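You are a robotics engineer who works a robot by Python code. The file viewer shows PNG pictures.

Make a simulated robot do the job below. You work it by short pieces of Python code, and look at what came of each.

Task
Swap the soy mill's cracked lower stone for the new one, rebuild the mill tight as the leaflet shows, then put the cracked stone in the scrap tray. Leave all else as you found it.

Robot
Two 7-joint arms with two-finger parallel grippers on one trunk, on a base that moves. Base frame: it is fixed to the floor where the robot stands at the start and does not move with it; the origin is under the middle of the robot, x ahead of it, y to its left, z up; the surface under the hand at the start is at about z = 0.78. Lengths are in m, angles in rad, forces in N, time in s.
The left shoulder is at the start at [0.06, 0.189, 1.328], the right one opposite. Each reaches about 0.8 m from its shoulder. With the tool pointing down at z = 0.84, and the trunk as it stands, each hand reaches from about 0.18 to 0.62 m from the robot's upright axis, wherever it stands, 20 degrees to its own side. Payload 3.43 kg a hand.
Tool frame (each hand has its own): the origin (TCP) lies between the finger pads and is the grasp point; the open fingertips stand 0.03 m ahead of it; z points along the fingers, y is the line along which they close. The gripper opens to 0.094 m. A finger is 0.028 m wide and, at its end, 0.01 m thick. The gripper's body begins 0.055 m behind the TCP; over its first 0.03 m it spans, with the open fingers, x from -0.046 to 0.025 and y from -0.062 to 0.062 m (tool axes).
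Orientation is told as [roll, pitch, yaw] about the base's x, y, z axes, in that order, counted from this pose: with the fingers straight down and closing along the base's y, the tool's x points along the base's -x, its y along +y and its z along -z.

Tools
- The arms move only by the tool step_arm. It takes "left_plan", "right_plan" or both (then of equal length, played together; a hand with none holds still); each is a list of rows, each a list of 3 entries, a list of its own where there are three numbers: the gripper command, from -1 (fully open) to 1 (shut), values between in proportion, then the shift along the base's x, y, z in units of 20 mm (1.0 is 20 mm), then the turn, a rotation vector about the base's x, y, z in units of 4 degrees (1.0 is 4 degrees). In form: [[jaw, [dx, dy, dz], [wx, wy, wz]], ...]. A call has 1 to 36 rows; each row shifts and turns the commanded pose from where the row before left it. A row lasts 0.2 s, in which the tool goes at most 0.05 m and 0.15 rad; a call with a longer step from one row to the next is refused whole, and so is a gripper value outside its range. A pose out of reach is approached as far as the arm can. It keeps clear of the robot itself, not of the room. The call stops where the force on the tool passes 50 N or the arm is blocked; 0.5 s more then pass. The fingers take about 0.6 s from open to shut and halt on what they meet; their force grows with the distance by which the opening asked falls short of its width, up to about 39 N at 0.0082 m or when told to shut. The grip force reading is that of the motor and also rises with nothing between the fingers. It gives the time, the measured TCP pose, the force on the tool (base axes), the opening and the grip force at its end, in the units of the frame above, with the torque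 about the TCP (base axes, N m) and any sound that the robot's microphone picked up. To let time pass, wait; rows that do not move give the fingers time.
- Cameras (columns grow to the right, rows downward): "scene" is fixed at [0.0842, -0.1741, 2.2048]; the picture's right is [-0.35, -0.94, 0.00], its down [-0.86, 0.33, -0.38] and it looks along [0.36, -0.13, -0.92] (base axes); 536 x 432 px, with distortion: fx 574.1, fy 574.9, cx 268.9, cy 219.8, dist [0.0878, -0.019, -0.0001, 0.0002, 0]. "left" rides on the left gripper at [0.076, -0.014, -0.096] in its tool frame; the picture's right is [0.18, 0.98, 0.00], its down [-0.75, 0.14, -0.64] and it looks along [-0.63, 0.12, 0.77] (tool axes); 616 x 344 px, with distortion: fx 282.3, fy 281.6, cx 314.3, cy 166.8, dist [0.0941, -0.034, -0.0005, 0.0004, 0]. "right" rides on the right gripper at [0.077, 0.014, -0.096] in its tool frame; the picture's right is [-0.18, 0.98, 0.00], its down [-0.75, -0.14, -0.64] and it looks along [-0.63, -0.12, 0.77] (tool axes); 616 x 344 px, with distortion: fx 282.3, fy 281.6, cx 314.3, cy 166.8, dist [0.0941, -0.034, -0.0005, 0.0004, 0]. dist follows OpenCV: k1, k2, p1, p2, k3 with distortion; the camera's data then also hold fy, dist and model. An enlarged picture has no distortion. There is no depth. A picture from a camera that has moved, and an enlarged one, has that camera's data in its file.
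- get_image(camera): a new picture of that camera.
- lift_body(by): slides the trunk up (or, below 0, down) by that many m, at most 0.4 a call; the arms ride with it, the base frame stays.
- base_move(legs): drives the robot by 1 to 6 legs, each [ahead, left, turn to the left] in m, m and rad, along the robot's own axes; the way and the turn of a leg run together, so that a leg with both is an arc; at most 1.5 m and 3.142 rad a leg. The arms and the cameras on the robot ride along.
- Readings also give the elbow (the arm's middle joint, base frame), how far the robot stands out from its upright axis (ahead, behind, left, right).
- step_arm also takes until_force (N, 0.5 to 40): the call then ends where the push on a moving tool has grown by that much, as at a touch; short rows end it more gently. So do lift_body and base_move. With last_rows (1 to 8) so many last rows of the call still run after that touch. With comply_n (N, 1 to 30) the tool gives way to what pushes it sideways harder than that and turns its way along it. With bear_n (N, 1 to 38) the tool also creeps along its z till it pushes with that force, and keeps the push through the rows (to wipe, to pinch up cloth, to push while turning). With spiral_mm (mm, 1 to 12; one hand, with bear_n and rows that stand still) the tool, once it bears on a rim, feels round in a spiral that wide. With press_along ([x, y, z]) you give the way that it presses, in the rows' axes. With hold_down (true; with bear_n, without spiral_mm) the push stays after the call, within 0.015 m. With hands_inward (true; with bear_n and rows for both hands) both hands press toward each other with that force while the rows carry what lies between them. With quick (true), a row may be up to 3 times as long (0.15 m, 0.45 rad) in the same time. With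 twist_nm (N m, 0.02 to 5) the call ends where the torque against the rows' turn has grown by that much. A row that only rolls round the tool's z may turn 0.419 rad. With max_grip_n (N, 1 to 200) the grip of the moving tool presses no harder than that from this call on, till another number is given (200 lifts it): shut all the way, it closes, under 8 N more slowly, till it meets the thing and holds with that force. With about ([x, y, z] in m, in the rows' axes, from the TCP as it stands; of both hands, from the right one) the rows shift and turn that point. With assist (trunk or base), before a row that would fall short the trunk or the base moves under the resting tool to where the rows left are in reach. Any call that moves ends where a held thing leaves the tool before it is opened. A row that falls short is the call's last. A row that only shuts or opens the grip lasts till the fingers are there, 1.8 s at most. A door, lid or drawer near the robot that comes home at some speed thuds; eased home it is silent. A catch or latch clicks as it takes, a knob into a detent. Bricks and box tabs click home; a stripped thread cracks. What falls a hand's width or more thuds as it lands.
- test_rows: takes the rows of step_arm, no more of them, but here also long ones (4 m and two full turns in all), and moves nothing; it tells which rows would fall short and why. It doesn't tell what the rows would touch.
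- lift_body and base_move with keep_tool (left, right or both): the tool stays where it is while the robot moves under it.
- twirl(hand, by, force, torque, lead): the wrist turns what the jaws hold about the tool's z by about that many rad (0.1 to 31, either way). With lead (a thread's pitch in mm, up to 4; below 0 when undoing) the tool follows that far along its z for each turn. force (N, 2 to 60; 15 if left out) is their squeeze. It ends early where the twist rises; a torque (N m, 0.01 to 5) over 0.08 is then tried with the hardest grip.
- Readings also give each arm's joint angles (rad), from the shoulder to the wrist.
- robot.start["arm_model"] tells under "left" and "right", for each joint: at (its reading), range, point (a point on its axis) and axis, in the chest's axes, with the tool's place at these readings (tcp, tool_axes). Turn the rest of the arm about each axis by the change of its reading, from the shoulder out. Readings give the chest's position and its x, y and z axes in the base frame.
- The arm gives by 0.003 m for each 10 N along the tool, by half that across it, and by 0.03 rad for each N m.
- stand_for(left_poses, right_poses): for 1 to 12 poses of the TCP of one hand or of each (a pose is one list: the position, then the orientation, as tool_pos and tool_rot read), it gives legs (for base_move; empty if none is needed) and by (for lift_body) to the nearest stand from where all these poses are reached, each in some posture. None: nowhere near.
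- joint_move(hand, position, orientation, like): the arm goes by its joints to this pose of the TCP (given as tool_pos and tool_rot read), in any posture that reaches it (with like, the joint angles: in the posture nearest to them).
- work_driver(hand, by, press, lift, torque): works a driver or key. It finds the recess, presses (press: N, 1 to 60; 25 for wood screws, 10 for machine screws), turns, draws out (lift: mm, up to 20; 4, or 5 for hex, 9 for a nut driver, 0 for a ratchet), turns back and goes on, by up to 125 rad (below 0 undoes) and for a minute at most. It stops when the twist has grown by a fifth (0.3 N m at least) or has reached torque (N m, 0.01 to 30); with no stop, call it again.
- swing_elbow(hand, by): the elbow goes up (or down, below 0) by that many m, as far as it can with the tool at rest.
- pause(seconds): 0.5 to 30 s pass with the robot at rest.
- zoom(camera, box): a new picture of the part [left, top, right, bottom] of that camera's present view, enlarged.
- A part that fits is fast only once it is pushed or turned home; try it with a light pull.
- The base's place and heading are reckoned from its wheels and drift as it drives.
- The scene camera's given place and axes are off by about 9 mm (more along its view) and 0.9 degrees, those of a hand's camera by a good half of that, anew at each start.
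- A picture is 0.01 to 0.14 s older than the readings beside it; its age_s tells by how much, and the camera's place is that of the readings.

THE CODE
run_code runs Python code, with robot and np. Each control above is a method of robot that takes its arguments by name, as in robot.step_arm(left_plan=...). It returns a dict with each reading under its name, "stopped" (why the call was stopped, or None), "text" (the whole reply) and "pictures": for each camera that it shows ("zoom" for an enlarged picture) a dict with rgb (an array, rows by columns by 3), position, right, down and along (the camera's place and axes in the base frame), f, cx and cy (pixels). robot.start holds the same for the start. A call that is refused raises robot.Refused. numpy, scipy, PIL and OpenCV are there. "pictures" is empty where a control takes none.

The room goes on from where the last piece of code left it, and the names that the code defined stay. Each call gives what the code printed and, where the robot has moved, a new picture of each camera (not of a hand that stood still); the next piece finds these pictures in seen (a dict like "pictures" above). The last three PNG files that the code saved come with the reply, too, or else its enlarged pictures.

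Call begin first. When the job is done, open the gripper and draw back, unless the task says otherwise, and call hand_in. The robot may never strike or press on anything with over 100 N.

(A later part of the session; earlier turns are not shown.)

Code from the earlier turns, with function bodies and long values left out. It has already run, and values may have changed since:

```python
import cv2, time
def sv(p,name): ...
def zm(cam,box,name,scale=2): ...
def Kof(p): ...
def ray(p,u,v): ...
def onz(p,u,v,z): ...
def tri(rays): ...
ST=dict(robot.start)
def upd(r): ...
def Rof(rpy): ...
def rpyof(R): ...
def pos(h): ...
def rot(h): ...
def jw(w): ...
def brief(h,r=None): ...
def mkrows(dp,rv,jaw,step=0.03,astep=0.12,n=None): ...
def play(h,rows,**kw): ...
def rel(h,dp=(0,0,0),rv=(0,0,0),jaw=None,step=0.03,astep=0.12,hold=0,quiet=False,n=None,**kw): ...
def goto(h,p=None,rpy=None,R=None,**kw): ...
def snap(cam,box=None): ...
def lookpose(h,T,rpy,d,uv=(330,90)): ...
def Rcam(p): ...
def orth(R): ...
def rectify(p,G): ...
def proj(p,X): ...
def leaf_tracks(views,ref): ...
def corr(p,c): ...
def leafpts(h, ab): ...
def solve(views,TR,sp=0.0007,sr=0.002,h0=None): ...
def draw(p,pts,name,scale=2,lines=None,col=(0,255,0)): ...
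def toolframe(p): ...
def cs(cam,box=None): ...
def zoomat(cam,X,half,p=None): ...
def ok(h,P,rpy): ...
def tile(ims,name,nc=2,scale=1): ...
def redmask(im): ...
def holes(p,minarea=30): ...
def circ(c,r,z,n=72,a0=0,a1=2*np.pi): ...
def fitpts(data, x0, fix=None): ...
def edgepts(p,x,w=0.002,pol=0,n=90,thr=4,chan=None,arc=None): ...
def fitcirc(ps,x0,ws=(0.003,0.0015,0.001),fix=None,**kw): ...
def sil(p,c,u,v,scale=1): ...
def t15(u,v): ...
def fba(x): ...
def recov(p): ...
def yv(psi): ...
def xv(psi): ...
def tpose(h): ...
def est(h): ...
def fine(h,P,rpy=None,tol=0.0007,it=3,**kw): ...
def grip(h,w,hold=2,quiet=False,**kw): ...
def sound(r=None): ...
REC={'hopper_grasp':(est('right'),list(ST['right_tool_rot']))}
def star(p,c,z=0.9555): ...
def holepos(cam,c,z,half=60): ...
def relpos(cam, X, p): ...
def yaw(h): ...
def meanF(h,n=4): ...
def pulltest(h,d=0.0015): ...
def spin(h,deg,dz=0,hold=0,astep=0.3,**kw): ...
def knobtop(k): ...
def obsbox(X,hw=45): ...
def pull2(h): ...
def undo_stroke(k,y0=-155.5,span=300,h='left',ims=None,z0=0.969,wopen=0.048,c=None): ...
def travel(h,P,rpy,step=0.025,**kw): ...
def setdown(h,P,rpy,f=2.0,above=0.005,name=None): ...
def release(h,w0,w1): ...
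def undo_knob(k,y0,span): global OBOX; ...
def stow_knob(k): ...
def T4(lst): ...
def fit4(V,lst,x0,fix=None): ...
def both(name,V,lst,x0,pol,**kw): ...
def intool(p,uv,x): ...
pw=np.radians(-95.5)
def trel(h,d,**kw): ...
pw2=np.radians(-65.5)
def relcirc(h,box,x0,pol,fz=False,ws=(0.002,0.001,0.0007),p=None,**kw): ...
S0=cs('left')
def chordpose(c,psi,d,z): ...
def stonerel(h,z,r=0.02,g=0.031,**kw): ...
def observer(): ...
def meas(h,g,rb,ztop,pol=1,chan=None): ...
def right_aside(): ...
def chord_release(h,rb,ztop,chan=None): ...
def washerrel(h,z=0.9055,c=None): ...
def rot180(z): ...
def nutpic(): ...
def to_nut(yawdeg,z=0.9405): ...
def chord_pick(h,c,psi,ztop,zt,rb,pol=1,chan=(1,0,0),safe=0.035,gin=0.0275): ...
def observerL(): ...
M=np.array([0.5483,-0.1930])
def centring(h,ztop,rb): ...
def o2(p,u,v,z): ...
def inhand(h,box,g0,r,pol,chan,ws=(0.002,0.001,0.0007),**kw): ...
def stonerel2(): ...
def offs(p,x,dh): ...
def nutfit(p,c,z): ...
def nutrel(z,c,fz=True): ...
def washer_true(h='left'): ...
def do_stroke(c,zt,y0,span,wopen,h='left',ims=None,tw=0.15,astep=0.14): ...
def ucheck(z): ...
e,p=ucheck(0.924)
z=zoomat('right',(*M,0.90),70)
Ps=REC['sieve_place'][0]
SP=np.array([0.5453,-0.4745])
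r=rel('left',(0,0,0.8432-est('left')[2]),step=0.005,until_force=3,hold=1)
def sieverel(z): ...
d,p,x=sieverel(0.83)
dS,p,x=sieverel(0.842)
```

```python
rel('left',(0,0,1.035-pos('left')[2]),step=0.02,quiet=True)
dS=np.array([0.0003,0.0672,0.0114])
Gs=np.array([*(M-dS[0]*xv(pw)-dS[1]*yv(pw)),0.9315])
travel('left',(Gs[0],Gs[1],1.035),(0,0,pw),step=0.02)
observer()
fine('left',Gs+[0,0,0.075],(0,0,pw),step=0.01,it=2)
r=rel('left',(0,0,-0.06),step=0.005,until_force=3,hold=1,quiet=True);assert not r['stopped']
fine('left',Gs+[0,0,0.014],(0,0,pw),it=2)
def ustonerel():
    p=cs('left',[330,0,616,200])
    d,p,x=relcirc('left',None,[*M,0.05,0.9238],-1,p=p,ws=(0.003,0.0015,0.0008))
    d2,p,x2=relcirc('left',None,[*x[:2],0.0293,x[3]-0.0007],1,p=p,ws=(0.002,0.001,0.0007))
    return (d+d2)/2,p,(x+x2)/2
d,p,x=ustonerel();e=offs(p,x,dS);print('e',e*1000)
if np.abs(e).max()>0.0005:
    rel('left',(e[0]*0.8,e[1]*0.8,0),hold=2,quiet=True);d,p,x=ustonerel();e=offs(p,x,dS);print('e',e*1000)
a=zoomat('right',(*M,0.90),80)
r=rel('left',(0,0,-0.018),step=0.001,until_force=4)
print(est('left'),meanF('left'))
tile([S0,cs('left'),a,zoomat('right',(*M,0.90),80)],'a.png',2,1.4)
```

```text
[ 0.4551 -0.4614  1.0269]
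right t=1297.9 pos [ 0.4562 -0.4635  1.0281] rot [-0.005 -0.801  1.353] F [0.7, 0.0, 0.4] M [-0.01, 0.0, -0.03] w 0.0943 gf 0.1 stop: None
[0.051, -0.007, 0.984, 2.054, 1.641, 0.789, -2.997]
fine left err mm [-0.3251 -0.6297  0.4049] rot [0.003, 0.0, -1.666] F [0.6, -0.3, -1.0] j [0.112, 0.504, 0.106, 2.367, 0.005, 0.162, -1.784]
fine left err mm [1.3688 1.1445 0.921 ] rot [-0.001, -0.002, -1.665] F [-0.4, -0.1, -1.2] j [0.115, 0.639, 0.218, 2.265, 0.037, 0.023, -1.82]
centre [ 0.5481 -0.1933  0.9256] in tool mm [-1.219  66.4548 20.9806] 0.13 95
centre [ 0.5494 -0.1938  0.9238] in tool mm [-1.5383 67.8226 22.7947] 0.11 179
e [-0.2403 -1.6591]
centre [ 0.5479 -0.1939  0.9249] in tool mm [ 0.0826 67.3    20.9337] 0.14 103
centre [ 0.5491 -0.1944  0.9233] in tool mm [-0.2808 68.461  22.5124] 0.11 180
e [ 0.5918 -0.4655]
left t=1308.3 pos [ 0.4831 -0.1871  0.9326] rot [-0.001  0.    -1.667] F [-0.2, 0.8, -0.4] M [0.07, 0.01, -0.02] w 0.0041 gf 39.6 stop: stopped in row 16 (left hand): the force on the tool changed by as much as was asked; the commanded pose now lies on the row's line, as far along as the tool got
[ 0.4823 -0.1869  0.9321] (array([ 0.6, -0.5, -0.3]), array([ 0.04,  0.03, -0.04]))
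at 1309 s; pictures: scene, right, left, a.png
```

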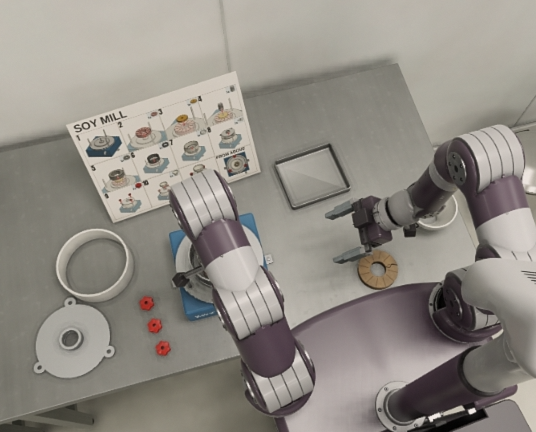

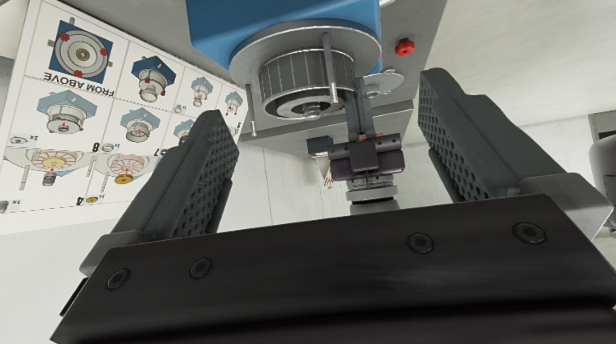

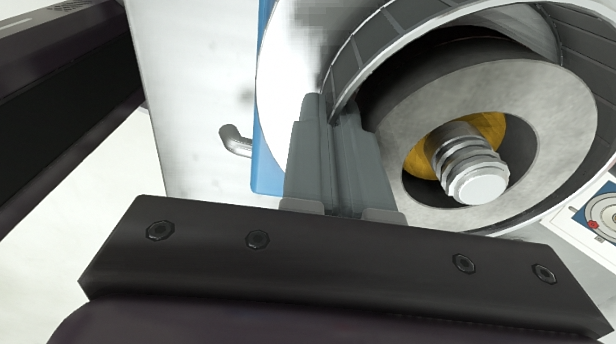

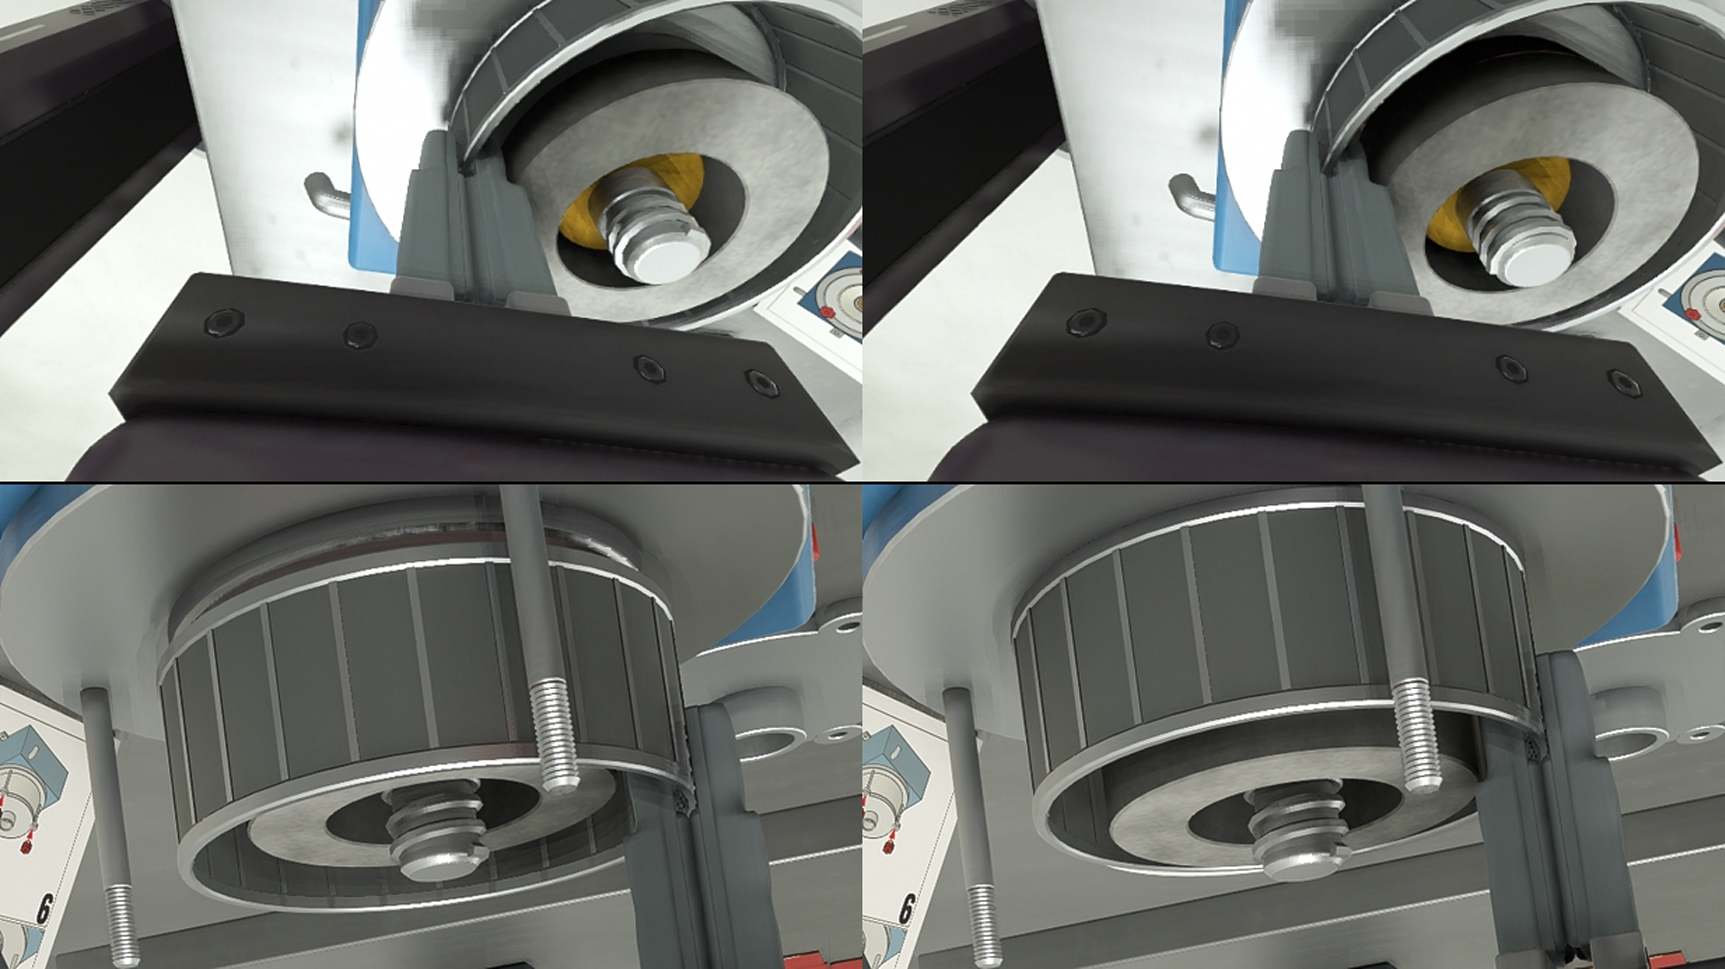

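```python
grip('left',0.0088,hold=3)
r=rel('left',(0,0,0.032),step=0.003,until_force=3,hold=1);assert not r['stopped']
d,p,x=ustonerel()
d2,p,x2=relcirc('left',None,[*M,0.066,0.92],1,p=cs('left',[300,0,616,200]),ws=(0.003,0.0015,0.0008))
a=draw(p,[],None,1,[circ(x2,0.066,x2[3])])
rel('left',(0,0,0.06),step=0.02,quiet=True)
SIEVo=zoomat('right',(*M,0.90),80)
WP=np.array([0.6675,0.1039]);Pw=REC['wall_place'][0]
travel('left',(0.53,0.02,1.02),(0,0,pw2),jaw=jw(0.02))
travel('left',(Pw[0],Pw[1],0.93),(0,0,pw2),hold=1)
p=cs('left',[300,0,616,200])
d,p,x=relcirc('left',None,[*WP,0.0843,0.834],1,p=p,ws=(0.003,0.0015,0.0008))
tile([a,SIEVo,draw(p,[],None,1,[circ(x,0.0843,x[3]),circ(x,0.0892,x[3])])],'a.png',2,1.4)
```

```text
left t=1310.5 pos [ 0.4827 -0.1875  0.9328] rot [-0.001  0.    -1.667] F [0.1, 0.0, -0.7] M [-0.01, 0.0, 0.0] w 0.0084 gf 0.1 stop: None
left t=1313.1 pos [ 0.4825 -0.1889  0.9643] rot [-0.002  0.    -1.667] F [0.3, 0.1, -0.4] M [0.0, 0.01, -0.02] w 0.0084 gf 0.1 stop: None
centre [ 0.5507 -0.1926  0.9247] in tool mm [ 0.6667 69.0143 39.1742] 0.08 136
centre [ 0.5513 -0.1932  0.9234] in tool mm [ 0.1459 69.6616 40.486 ] 0.11 180
centre [ 0.5482 -0.1917  0.9212] in tool mm [ 1.3007 66.489  42.7572] 0.1 100
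centre [0.6683 0.1038 0.8337] in tool mm [-1.4097 89.2703 95.0797] 0.12 107
at 1319 s; pictures: scene, left, a.png
```

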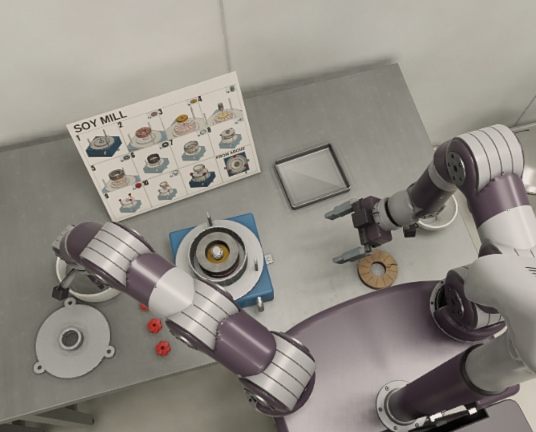

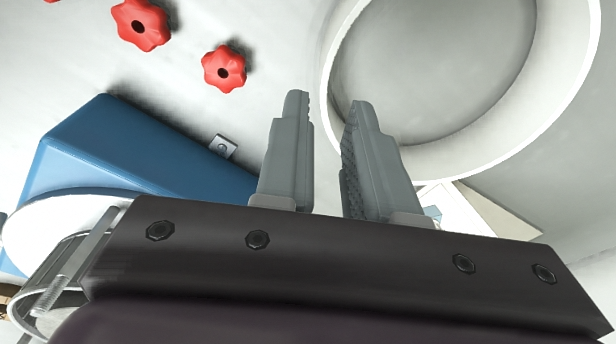

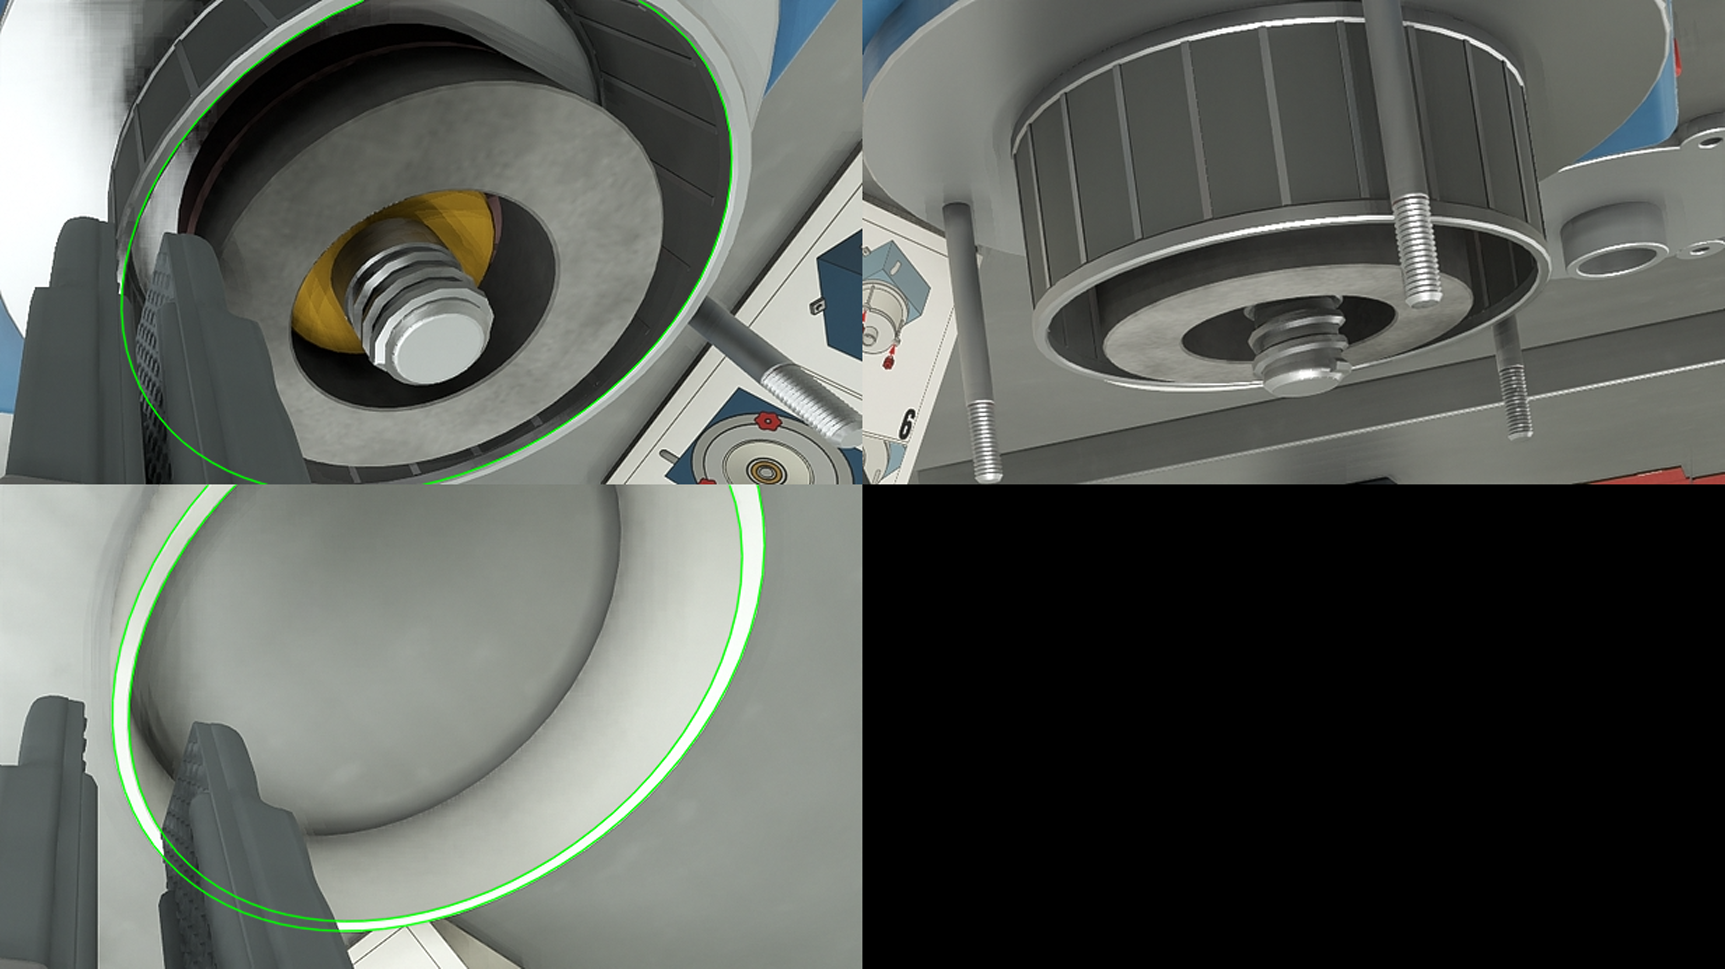

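```python
rel('left',(0,0,0.09),quiet=True)
def topviews(yaws=(0,-1.6,-2.7,-1.0,1.5),z=0.91,d=0.27,skip=(-1.0,)):
    V=[]
    for yw in yaws:
        rpy=(0,0,yw);P=lookpose('left',(*M,z),rpy,d,(325,85))
        travel('left',P,rpy,hold=1,jaw=-1)
        if yw not in skip: V.append(cs('left',[175,0,475,168]))
    return V
travel('left',(0.53,-0.05,1.05),(0,0,-0.5),jaw=-1)
V=topviews()
def stack_report(V,wall=False):
    o={}
    o['nut']=fitcirc(V,[*M,0.009,0.94],pol=0,ws=(0.002,0.001),fix={2:0.009})
    o['ustone out']=fitcirc(V,[*M,0.05,0.9237],pol=-1,ws=(0.004,0.002,0.0008))
    o['ustone in']=fitcirc(V,[*o['ustone out'][0][:2],0.0293,0.9231],pol=1,ws=(0.002,0.0008))
    o['sieve']=fitcirc(V,[*M,0.0693,0.92],pol=-1,ws=(0.002,0.001))
    if wall: o['wall']=fitcirc(V,[*M,0.0843,0.9236],pol=1,ws=(0.003,0.001))
    for k,v in o.items(): print(k,v)
    return o
o=stack_report(V);tile(V,'a.png',2,1.4)
```

```text
nut (array([ 0.5475, -0.1927,  0.009 ,  0.9418]), 0.34, 302)
ustone out (array([ 0.5493, -0.1934,  0.0498,  0.9249]), 0.2, 286)
ustone in (array([ 0.5495, -0.1933,  0.0292,  0.9243]), 0.23, 292)
sieve (array([ 0.5474, -0.1928,  0.0685,  0.9215]), 0.24, 260)
at 1338 s; pictures: scene, left, a.png
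```

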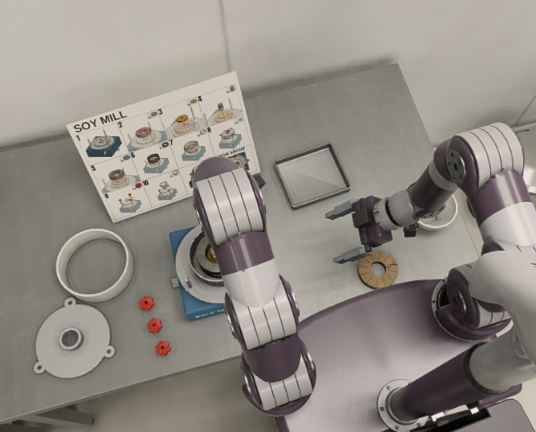

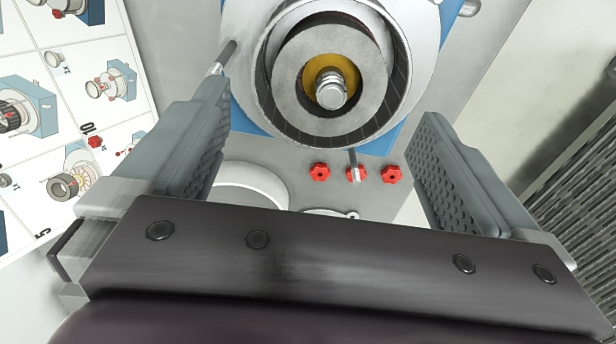

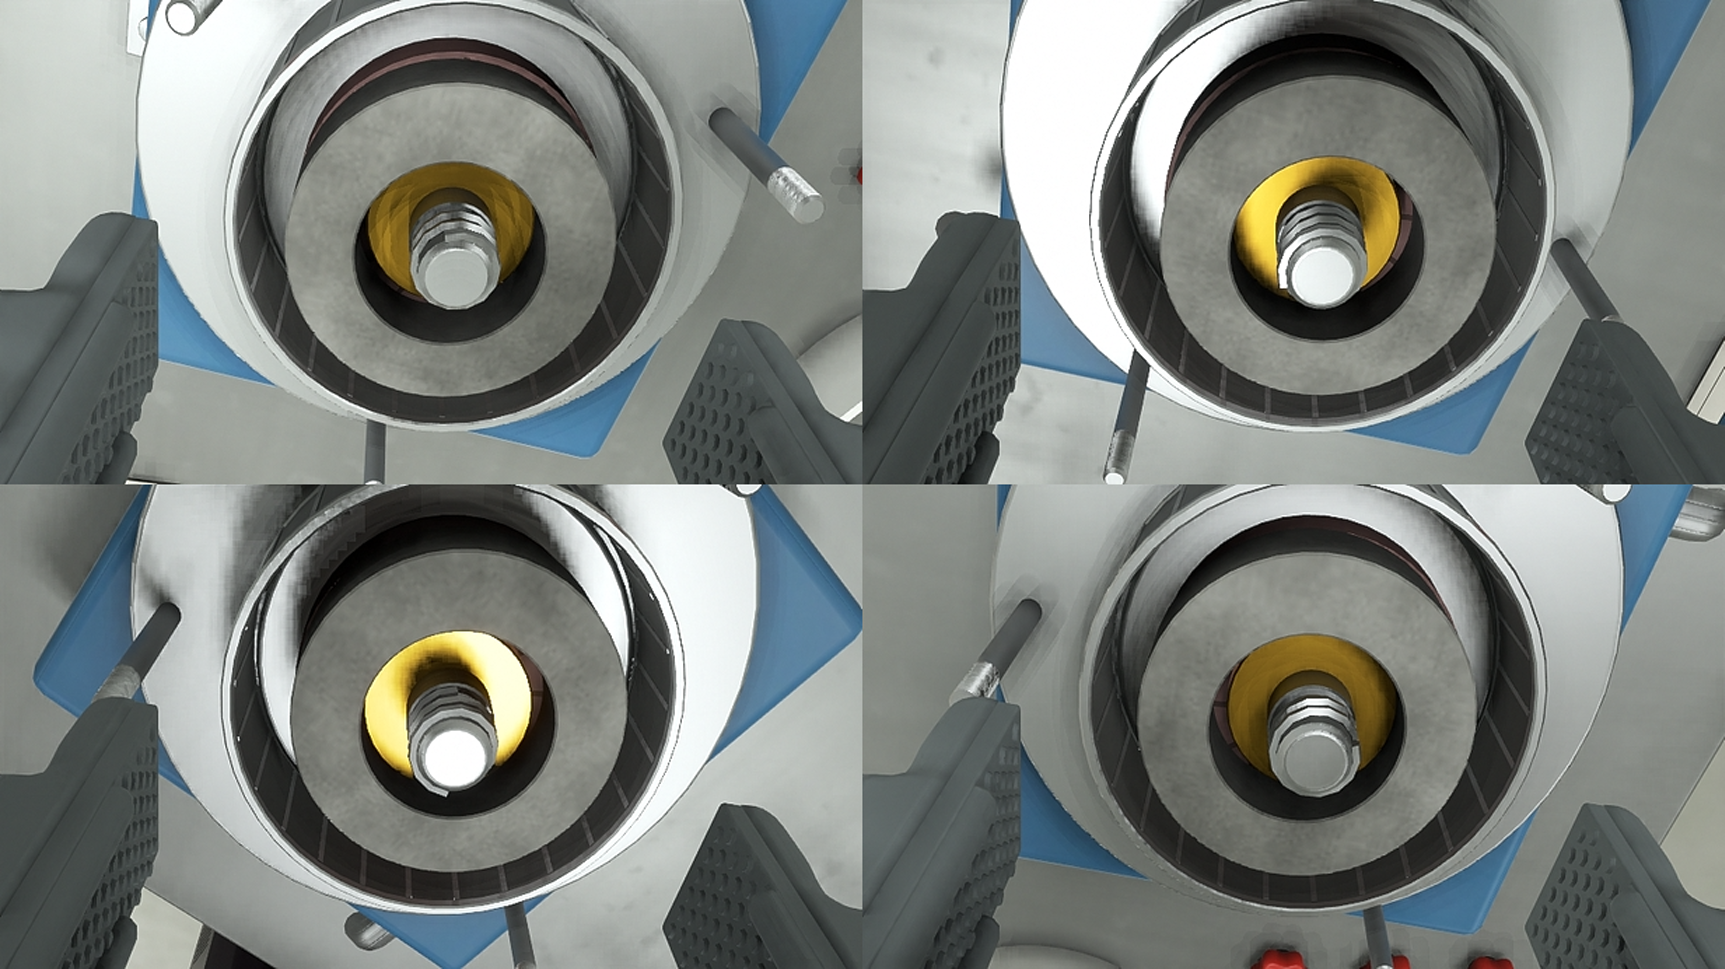

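```python
print(REC)
brief('left');brief('right')
```

```text
{'hopper_grasp': (array([ 0.5114, -0.2369,  1.0328]), [0.003, 0.003, -0.698]), 'hopper_place': (array([ 0.4627, -0.7891,  0.878 ]), [0.002, -0.001, -0.702]), 'kR_place': (array([0.5308, 0.0117, 0.8133]), [0.0, -0.003, 0.001]), 'kL_place': (array([0.4699, 0.0075, 0.8181]), [0.001, 0.0, 0.0]), 'kF_place': (array([0.4097, 0.0038, 0.8176]), [-0.001, 0.003, -0.002]), 'lid_grasp': (array([ 0.5484, -0.1922,  0.9666]), [-0.002, 0.001, 0.006]), 'lid_place': (array([0.4657, 0.1684, 0.8195]), [0.001, 0.003, 0.005]), 'wall_grasp': (array([ 0.4632, -0.1844,  0.929 ]), [-0.004, 0.0, -1.662]), 'wall_place': (array([0.5913, 0.0703, 0.8387]), [0.0, 0.001, -1.147]), 'sieve_grasp': (array([ 0.4837, -0.1869,  0.9335]), [-0.002, -0.002, -1.666]), 'sieve_place': (array([ 0.4799, -0.4687,  0.8427]), [-0.001, 0.002, -1.669]), 'ustone_grasp': (array([ 0.5768, -0.1961,  0.9311]), [0.0, 0.004, -0.089], array([0.0282, 0.0002, 0.0081])), 'nut_place': (array([ 0.6118, -0.3731,  0.8169]), [0.0, 0.001, 0.0]), 'washer_grasp': (array([ 0.5468, -0.1924,  0.9289]), [0.002, 0.004, -0.003]), 'washer_place': (array([ 0.546 , -0.4751,  0.8107]), [0.0, 0.001, -0.001]), 'old_grasp': (array([ 0.5756, -0.1956,  0.912 ]), [0.003, -0.003, -0.092], array([ 0.0287, -0.0002,  0.0141]))}
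left t=1338.1 pos [ 0.5619 -0.2227  1.0602] rot [ 0.002 -0.003  1.505] F [-0.6, -0.5, 0.0] M [-0.02, 0.01, 0.04] w 0.0941 gf 0.0 stop: None
right t=1338.1 pos [ 0.4558 -0.4624  1.0277] rot [-0.005 -0.802  1.351] F [0.3, -0.5, 0.6] M [-0.05, -0.01, 0.0] w 0.0943 gf 0.0 stop: None
at 1338 s; pictures: none, as the robot has not moved
```

```python
a=cs('left');b=cs('right');c=cs('scene')
tile([a,b],'a.png',nc=2);sv(cv2.resize(c['rgb'],None,fx=2,fy=2,interpolation=cv2.INTER_CUBIC),'b.png')
```

```text
at 1338 s; pictures: a.png, b.png
```

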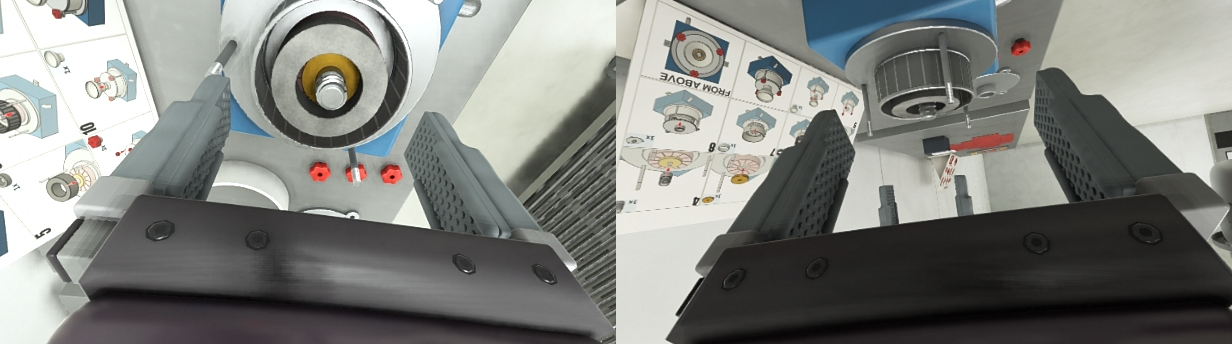

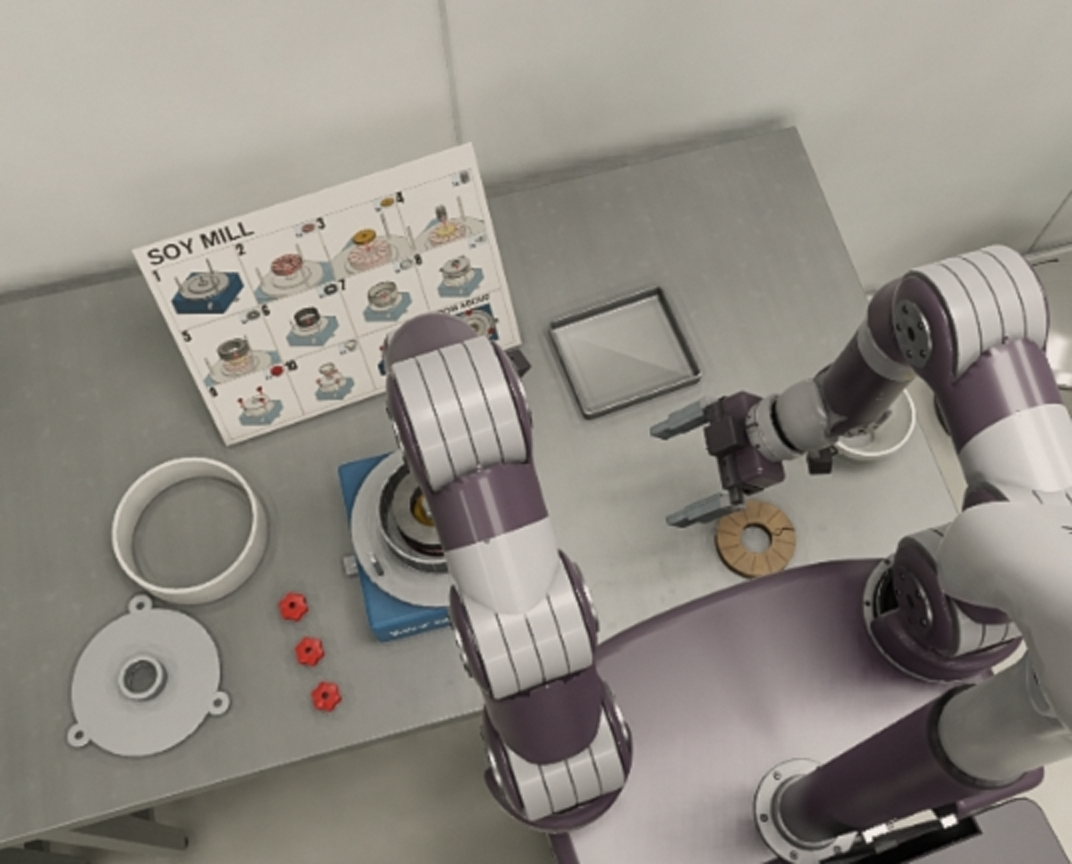

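```python
h='left'
pv=-0.35
NUT=np.array([0.5475,-0.1927])
G=np.array([*(NUT-0.060*xv(pv)),0.9515])
travel(h,(0.57,-0.22,1.06),(0,0,0.5))
travel(h,G+[0,0,0.09],(0,0,pv),jaw=jw(0.07))
travel(h,G+[0,0,0.04],(0,0,pv))
fine(h,G+[0,0,0.012],(0,0,pv))
p=cs('left');
def us_meas():
    p=cs('left',[170,0,490,180])
    o={}
    o['out']=fitcirc([p],[*M,0.05,0.9237],pol=-1,ws=(0.004,0.002,0.0008),fix={2:0.05,3:0.9237})
    o['in']=fitcirc([p],[*o['out'][0][:2],0.0293,0.9231],pol=1,ws=(0.002,0.0008),fix={2:0.0293,3:0.9231})
    o['sv']=fitcirc([p],[*M,0.0693,0.92],pol=-1,ws=(0.002,0.001),fix={2:0.0693,3:0.92})
    for k,v in o.items(): print(k,v)
    print('stone - sieve mm',(o['out'][0][:2]-o['sv'][0][:2])*1000,(o['in'][0][:2]-o['sv'][0][:2])*1000)
    return o,p
o,p=us_meas()
draw(p,[],'a.png',2,[circ(v[0],v[0][2],v[0][3]) for v in o.values()])
OB=obsbox((0.6,-0.21,0.925),50)
sv(cs('right',OB)['rgb'],'b.png')
```

```text
fine left err mm [-0.5938  0.3013 -0.338 ] rot [-0.004, -0.003, -0.352] F [-0.4, 0.2, -0.1] j [0.016, 0.74, 0.293, 1.719, 0.017, 0.384, -0.384]
out (array([ 0.5505, -0.194 ,  0.05  ,  0.9237]), 0.14, 42)
in (array([ 0.5503, -0.1938,  0.0293,  0.9231]), 0.03, 40)
sv (array([ 0.5485, -0.1932,  0.0693,  0.92  ]), 0.06, 32)
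stone - sieve mm [ 2.0324 -0.715 ] [ 1.8342 -0.5792]
at 1345 s; pictures: scene, left, a.png, b.png
```

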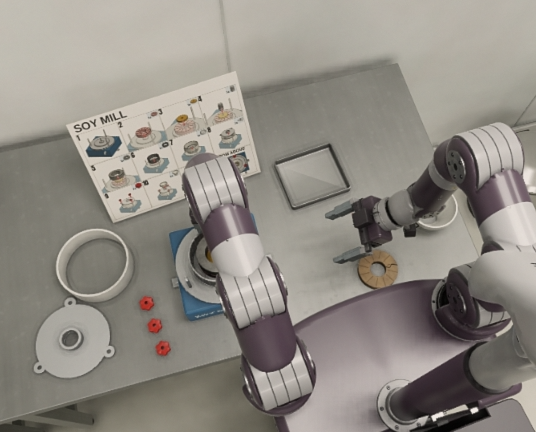

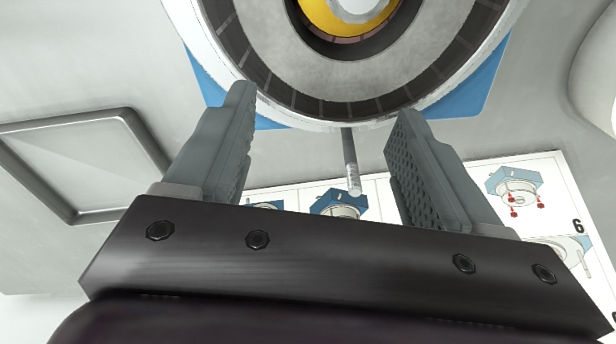

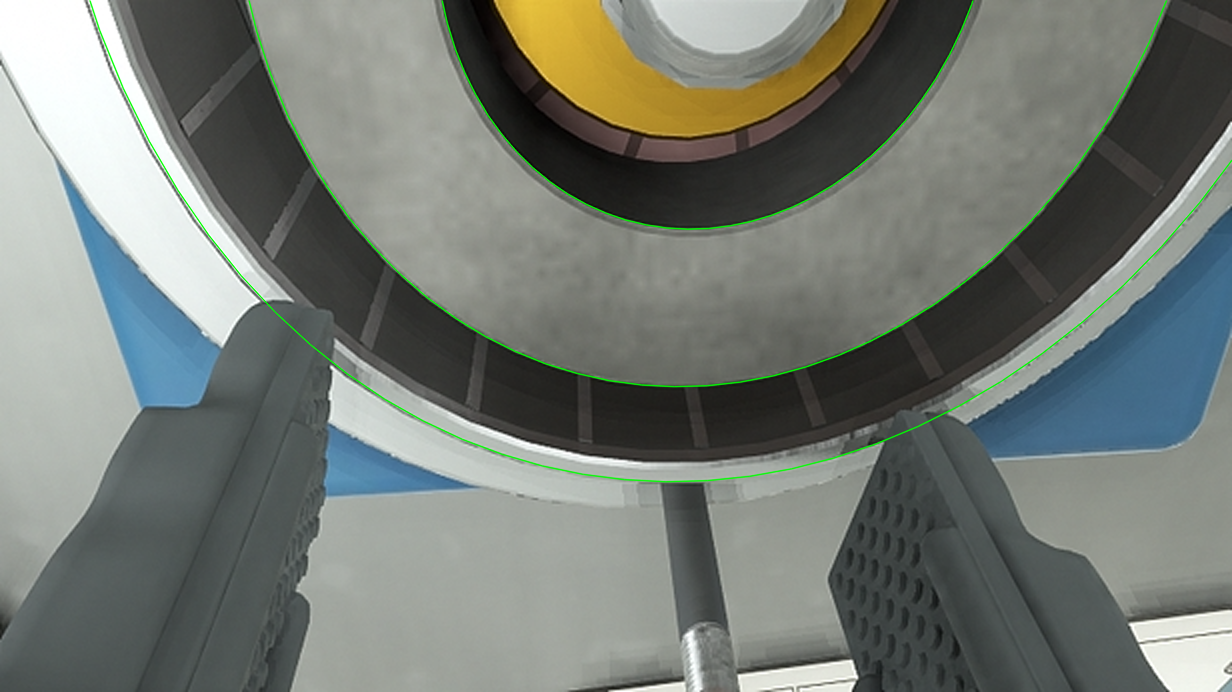

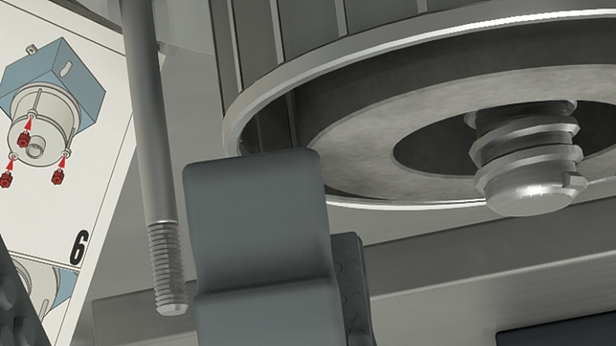

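```python
r=rel(h,(0,0,-0.009),step=0.003,hold=1,quiet=True,until_force=3)
print(est(h),meanF(h))
r=rel(h,(0,0,-0.007),step=0.0006,until_force=1.5)
print(r['stopped'],est(h),meanF(h))
sv(cs('right',OB)['rgb'],'b.png')
o,p=us_meas()
```

```text
[ 0.6033 -0.2129  0.9541] (array([0.5, 0.7, 0. ]), array([0.01, 0.01, 0.02]))
left t=1349.2 pos [ 0.6049 -0.2132  0.9524] rot [-0.004 -0.003 -0.352] F [-0.5, -0.1, -0.4] M [-0.03, 0.0, -0.02] w 0.0698 gf 0.3 stop: stopped in row 8 (left hand): the force on the tool changed by as much as was asked; the commanded pose now lies on the row's line, as far along as the tool got
stopped in row 8 (left hand): the force on the tool changed by as much as was asked; the commanded pose now lies on the row's line, as far along as the tool got [ 0.6042 -0.2128  0.9518] (array([-0.3,  0.5,  0.3]), array([0.01, 0.02, 0.04]))
out (array([ 0.55  , -0.1939,  0.05  ,  0.9237]), 0.05, 43)
in (array([ 0.55  , -0.1938,  0.0293,  0.9231]), 0.05, 42)
sv (array([ 0.5483, -0.1924,  0.0693,  0.92  ]), 0.26, 24)
stone - sieve mm [ 1.6525 -1.4626] [ 1.6526 -1.359 ]
at 1350 s; pictures: scene, left, b.png
```

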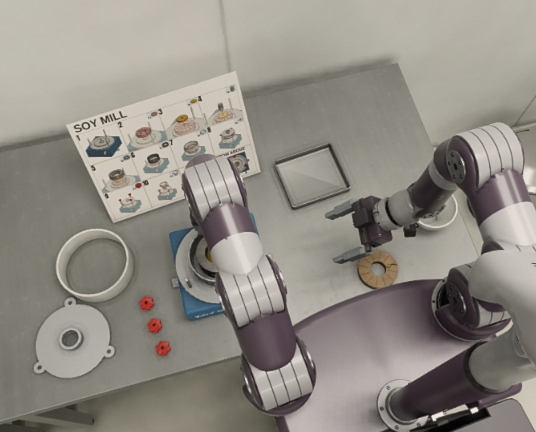

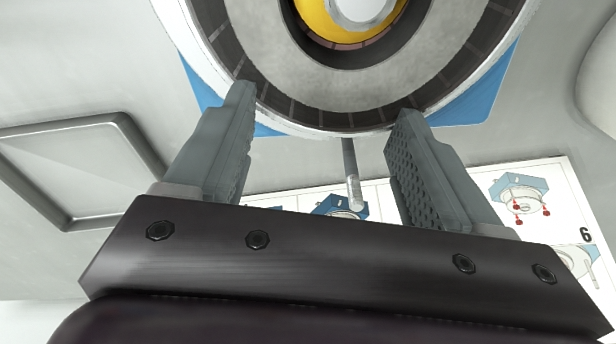

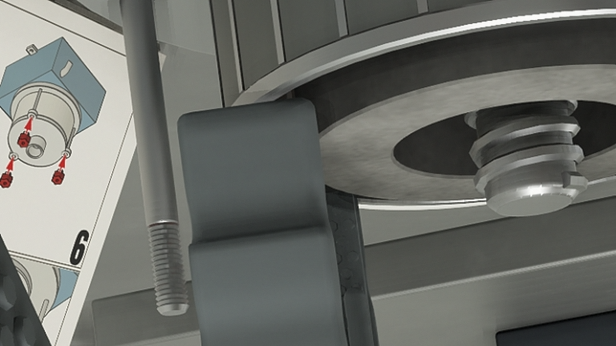

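```python
def us_off():
    p=cs('left',[170,0,490,180])
    a=fitcirc([p],[*M,0.05,0.9237],pol=-1,ws=(0.004,0.002,0.0008),fix={2:0.05,3:0.9237})[0]
    b=fitcirc([p],[*a[:2],0.0293,0.9231],pol=1,ws=(0.002,0.0008),fix={2:0.0293,3:0.9231})[0]
    s=fitcirc([p],[*M,0.0693,0.92],pol=-1,ws=(0.002,0.001),fix={2:0.0693,3:0.92})[0]
    tp,tR=toolframe(p['raw']);c=(a[:2]+b[:2])/2
    d=tR.T@(np.array([*c,0.9237])-tp)
    print('stone',c,'sieve',s[:2],'diff mm',(c-s[:2])*1000,'along push %.2f'%((c-s[:2])@xv(pv)*1000),'in tool',d*1000,'F',ST['left_force'])
    return d,c,p
d,c,p=us_off()
trel(h,(d[0]-0.053,0,0),step=0.001,until_force=2.5,hold=2)
d,c,p=us_off()
for i in range(2):
    trel(h,(0.0012,0,0),step=0.0006,hold=2,quiet=True)
    d,c,p=us_off()
sv(p['rgb'],'a.png');sv(cs('right',OB)['rgb'],'b.png')
```

```text
stone [ 0.55   -0.1938] sieve [ 0.5483 -0.1924] diff mm [ 1.6486 -1.4114] along push -2.03 in tool [56.7242 -0.647  27.3082] F [-0.3, 0.5, 0.3]
left t=1351.5 pos [ 0.6022 -0.2108  0.9532] rot [-0.004 -0.003 -0.352] F [-0.2, -0.5, 0.4] M [-0.01, -0.01, -0.03] w 0.0698 gf 0.1 stop: None
stone [ 0.5507 -0.1936] sieve [ 0.5488 -0.1926] diff mm [ 1.9467 -0.9381] along push -2.15 in tool [51.8323 -0.2821 28.1601] F [-0.2, -0.5, 0.4]
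stone [ 0.5497 -0.1941] sieve [ 0.5477 -0.1931] diff mm [ 2.0237 -0.9999] along push -2.24 in tool [50.9266  0.3327 27.9999] F [-1.0, -0.4, 0.6]
stone [ 0.5498 -0.1933] sieve [ 0.5477 -0.1922] diff mm [ 2.1755 -1.1178] along push -2.43 in tool [50.2884 -0.1588 27.3576] F [1.0, -2.0, 2.0]
at 1353 s; pictures: scene, left, a.png, b.png
```

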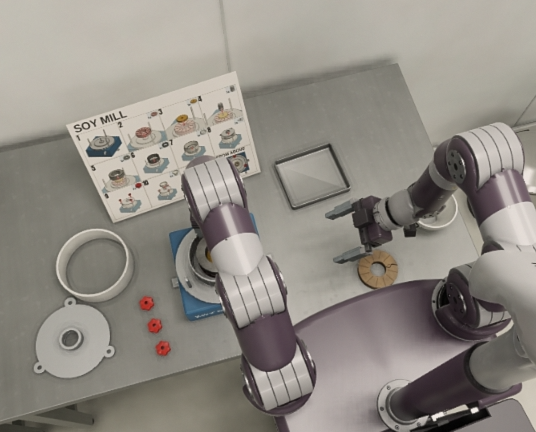

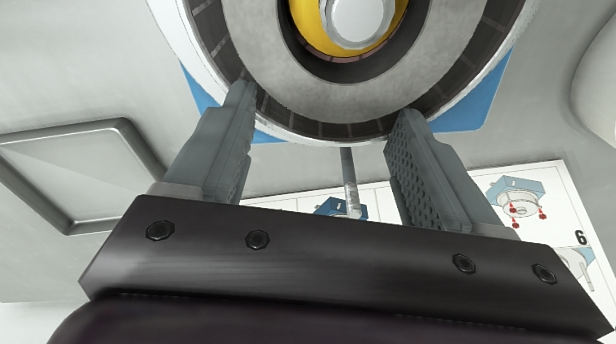

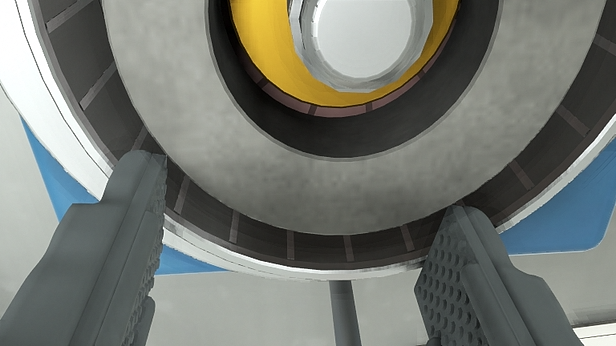

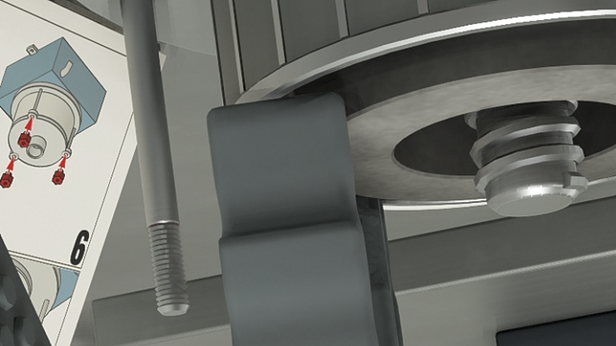

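```python
OB2=obsbox((*M,0.92),60)
def obs_meas():
    p=cs('right',OB2)
    a=fitcirc([p],[*M,0.0293,0.9231],pol=1,ws=(0.004,0.002,0.001),fix={2:0.0293,3:0.9231})
    s=fitcirc([p],[*M,0.0693,0.92],pol=0,ws=(0.002,0.001),fix={2:0.0693,3:0.92})
    print('   obs stone',a,'sieve',s);return p,a[0],s[0]
print(meanF(h))
q0,a0,s0=obs_meas()
rel(h,(0,0,0.0006),hold=3,quiet=True);print(ST['left_force'])
d,c,p=us_off()
trel(h,(0.001,0,0),step=0.0005,hold=3,quiet=True)
d,c,p=us_off();q,a,s=obs_meas()
tile([draw(q0,[],None,1,[circ(a0,a0[2],a0[3]),circ(s0,s0[2],s0[3])]),q,p],'a.png',nc=2)
```

```text
(array([ 0.7, -1.2,  2.4]), array([ 0.11, -0.08, -0.01]))
   obs stone (array([ 0.5463, -0.1959,  0.0293,  0.9231]), 0.51, 21) sieve (array([ 0.5479, -0.1929,  0.0693,  0.92  ]), 0.53, 30)
[0.6, 0.9, -0.6]
stone [ 0.5517 -0.194 ] sieve [ 0.5497 -0.1931] diff mm [ 1.9372 -0.9475] along push -2.14 in tool [48.6703  0.4148 28.9585] F [0.6, 0.9, -0.6]
stone [ 0.5499 -0.1922] sieve [ 0.5486 -0.1914] diff mm [ 1.3233 -0.8551] along push -1.54 in tool [49.5173  0.4334 28.5335] F [0.5, 0.9, 1.0]
   obs stone (array([ 0.5531, -0.1899,  0.0293,  0.9231]), 0.28, 58) sieve (array([ 0.5481, -0.1925,  0.0693,  0.92  ]), 0.5, 32)
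at 1356 s; pictures: scene, a.png
```

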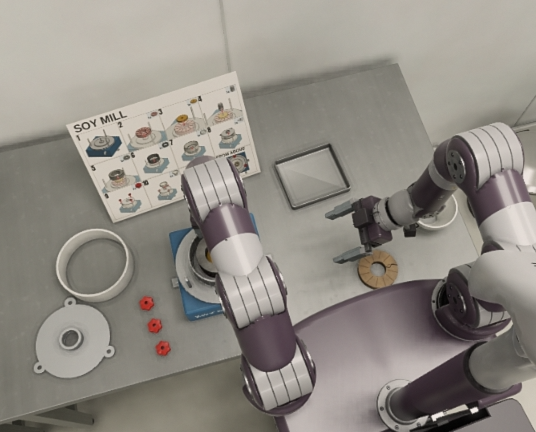

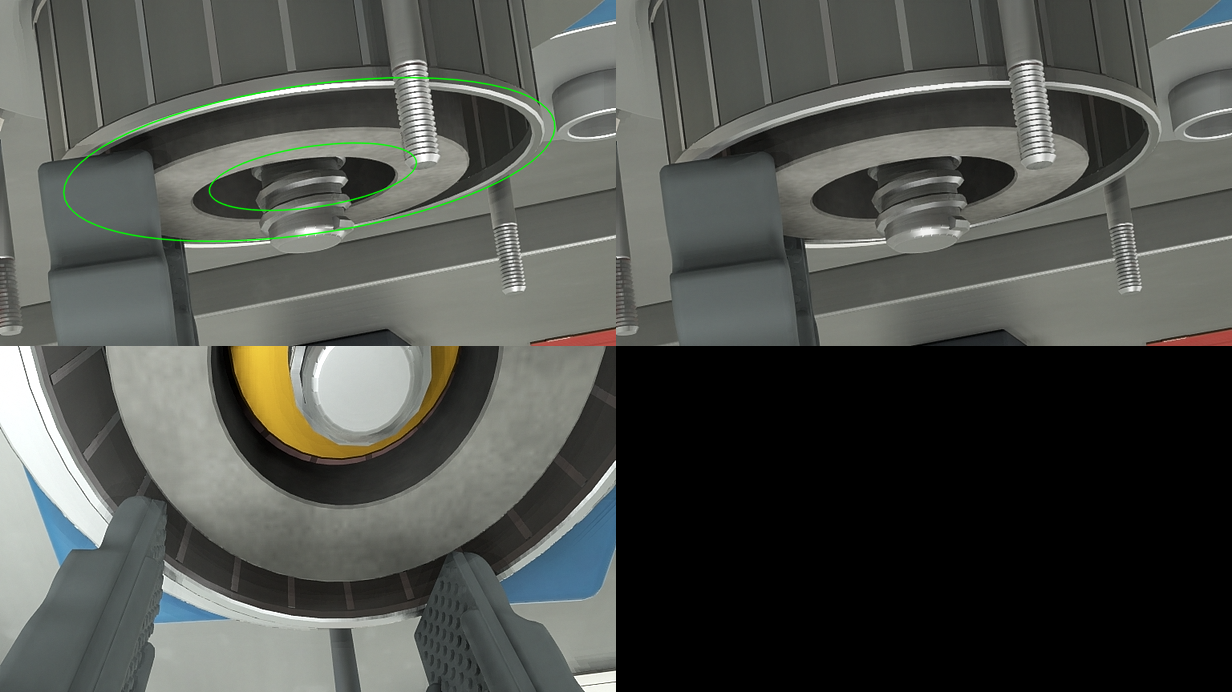

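```python
def along():
    p=cs('left',[170,0,490,180])
    a=fitcirc([p],[*M,0.05,0.9237],pol=-1,ws=(0.004,0.002,0.0008),fix={2:0.05,3:0.9237})[0]
    b=fitcirc([p],[*a[:2],0.0293,0.9231],pol=1,ws=(0.002,0.0008),fix={2:0.0293,3:0.9231})[0]
    s=fitcirc([p],[*M,0.0693,0.92],pol=-1,ws=(0.002,0.001),fix={2:0.0693,3:0.92})[0]
    c=(a[:2]+b[:2])/2;print('diff mm',(c-s[:2])*1000,'along %.2f'%((c-s[:2])@xv(pv)*1000),ST['left_force'],c,s[:2])
    return (c-s[:2])@xv(pv),p
for i in range(4):
    trel(h,(0.0006,0,0),step=0.0006,hold=3,quiet=True)
    al,p=along()
    if al>-0.00035: break
q=cs('right',OB2)
trel(h,(-0.003,0,0),step=0.001,hold=1,quiet=True)
rel(h,(0,0,0.012),step=0.004,hold=1,quiet=True)
al,p2=along()
tile([q0,q,p,p2],'a.png',nc=2)
```

```text
diff mm [ 0.9458 -0.7053] along -1.13 [0.8, 0.1, 1.3] [ 0.5493 -0.1926] [ 0.5484 -0.1919]
diff mm [ 0.1716 -0.886 ] along -0.47 [0.7, 0.2, 0.0] [ 0.5476 -0.1939] [ 0.5474 -0.193 ]
diff mm [ 0.1132 -0.905 ] along -0.42 [1.4, -0.3, 0.5] [ 0.5477 -0.1939] [ 0.5476 -0.193 ]
diff mm [-0.7617 -0.2889] along 0.62 [1.5, -1.2, 0.4] [ 0.5472 -0.1932] [ 0.548 -0.193]
diff mm [-0.6797 -0.067 ] along 0.62 [0.9, 1.1, -0.4] [ 0.548  -0.1925] [ 0.5487 -0.1924]
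at 1362 s; pictures: scene, left, a.png
```

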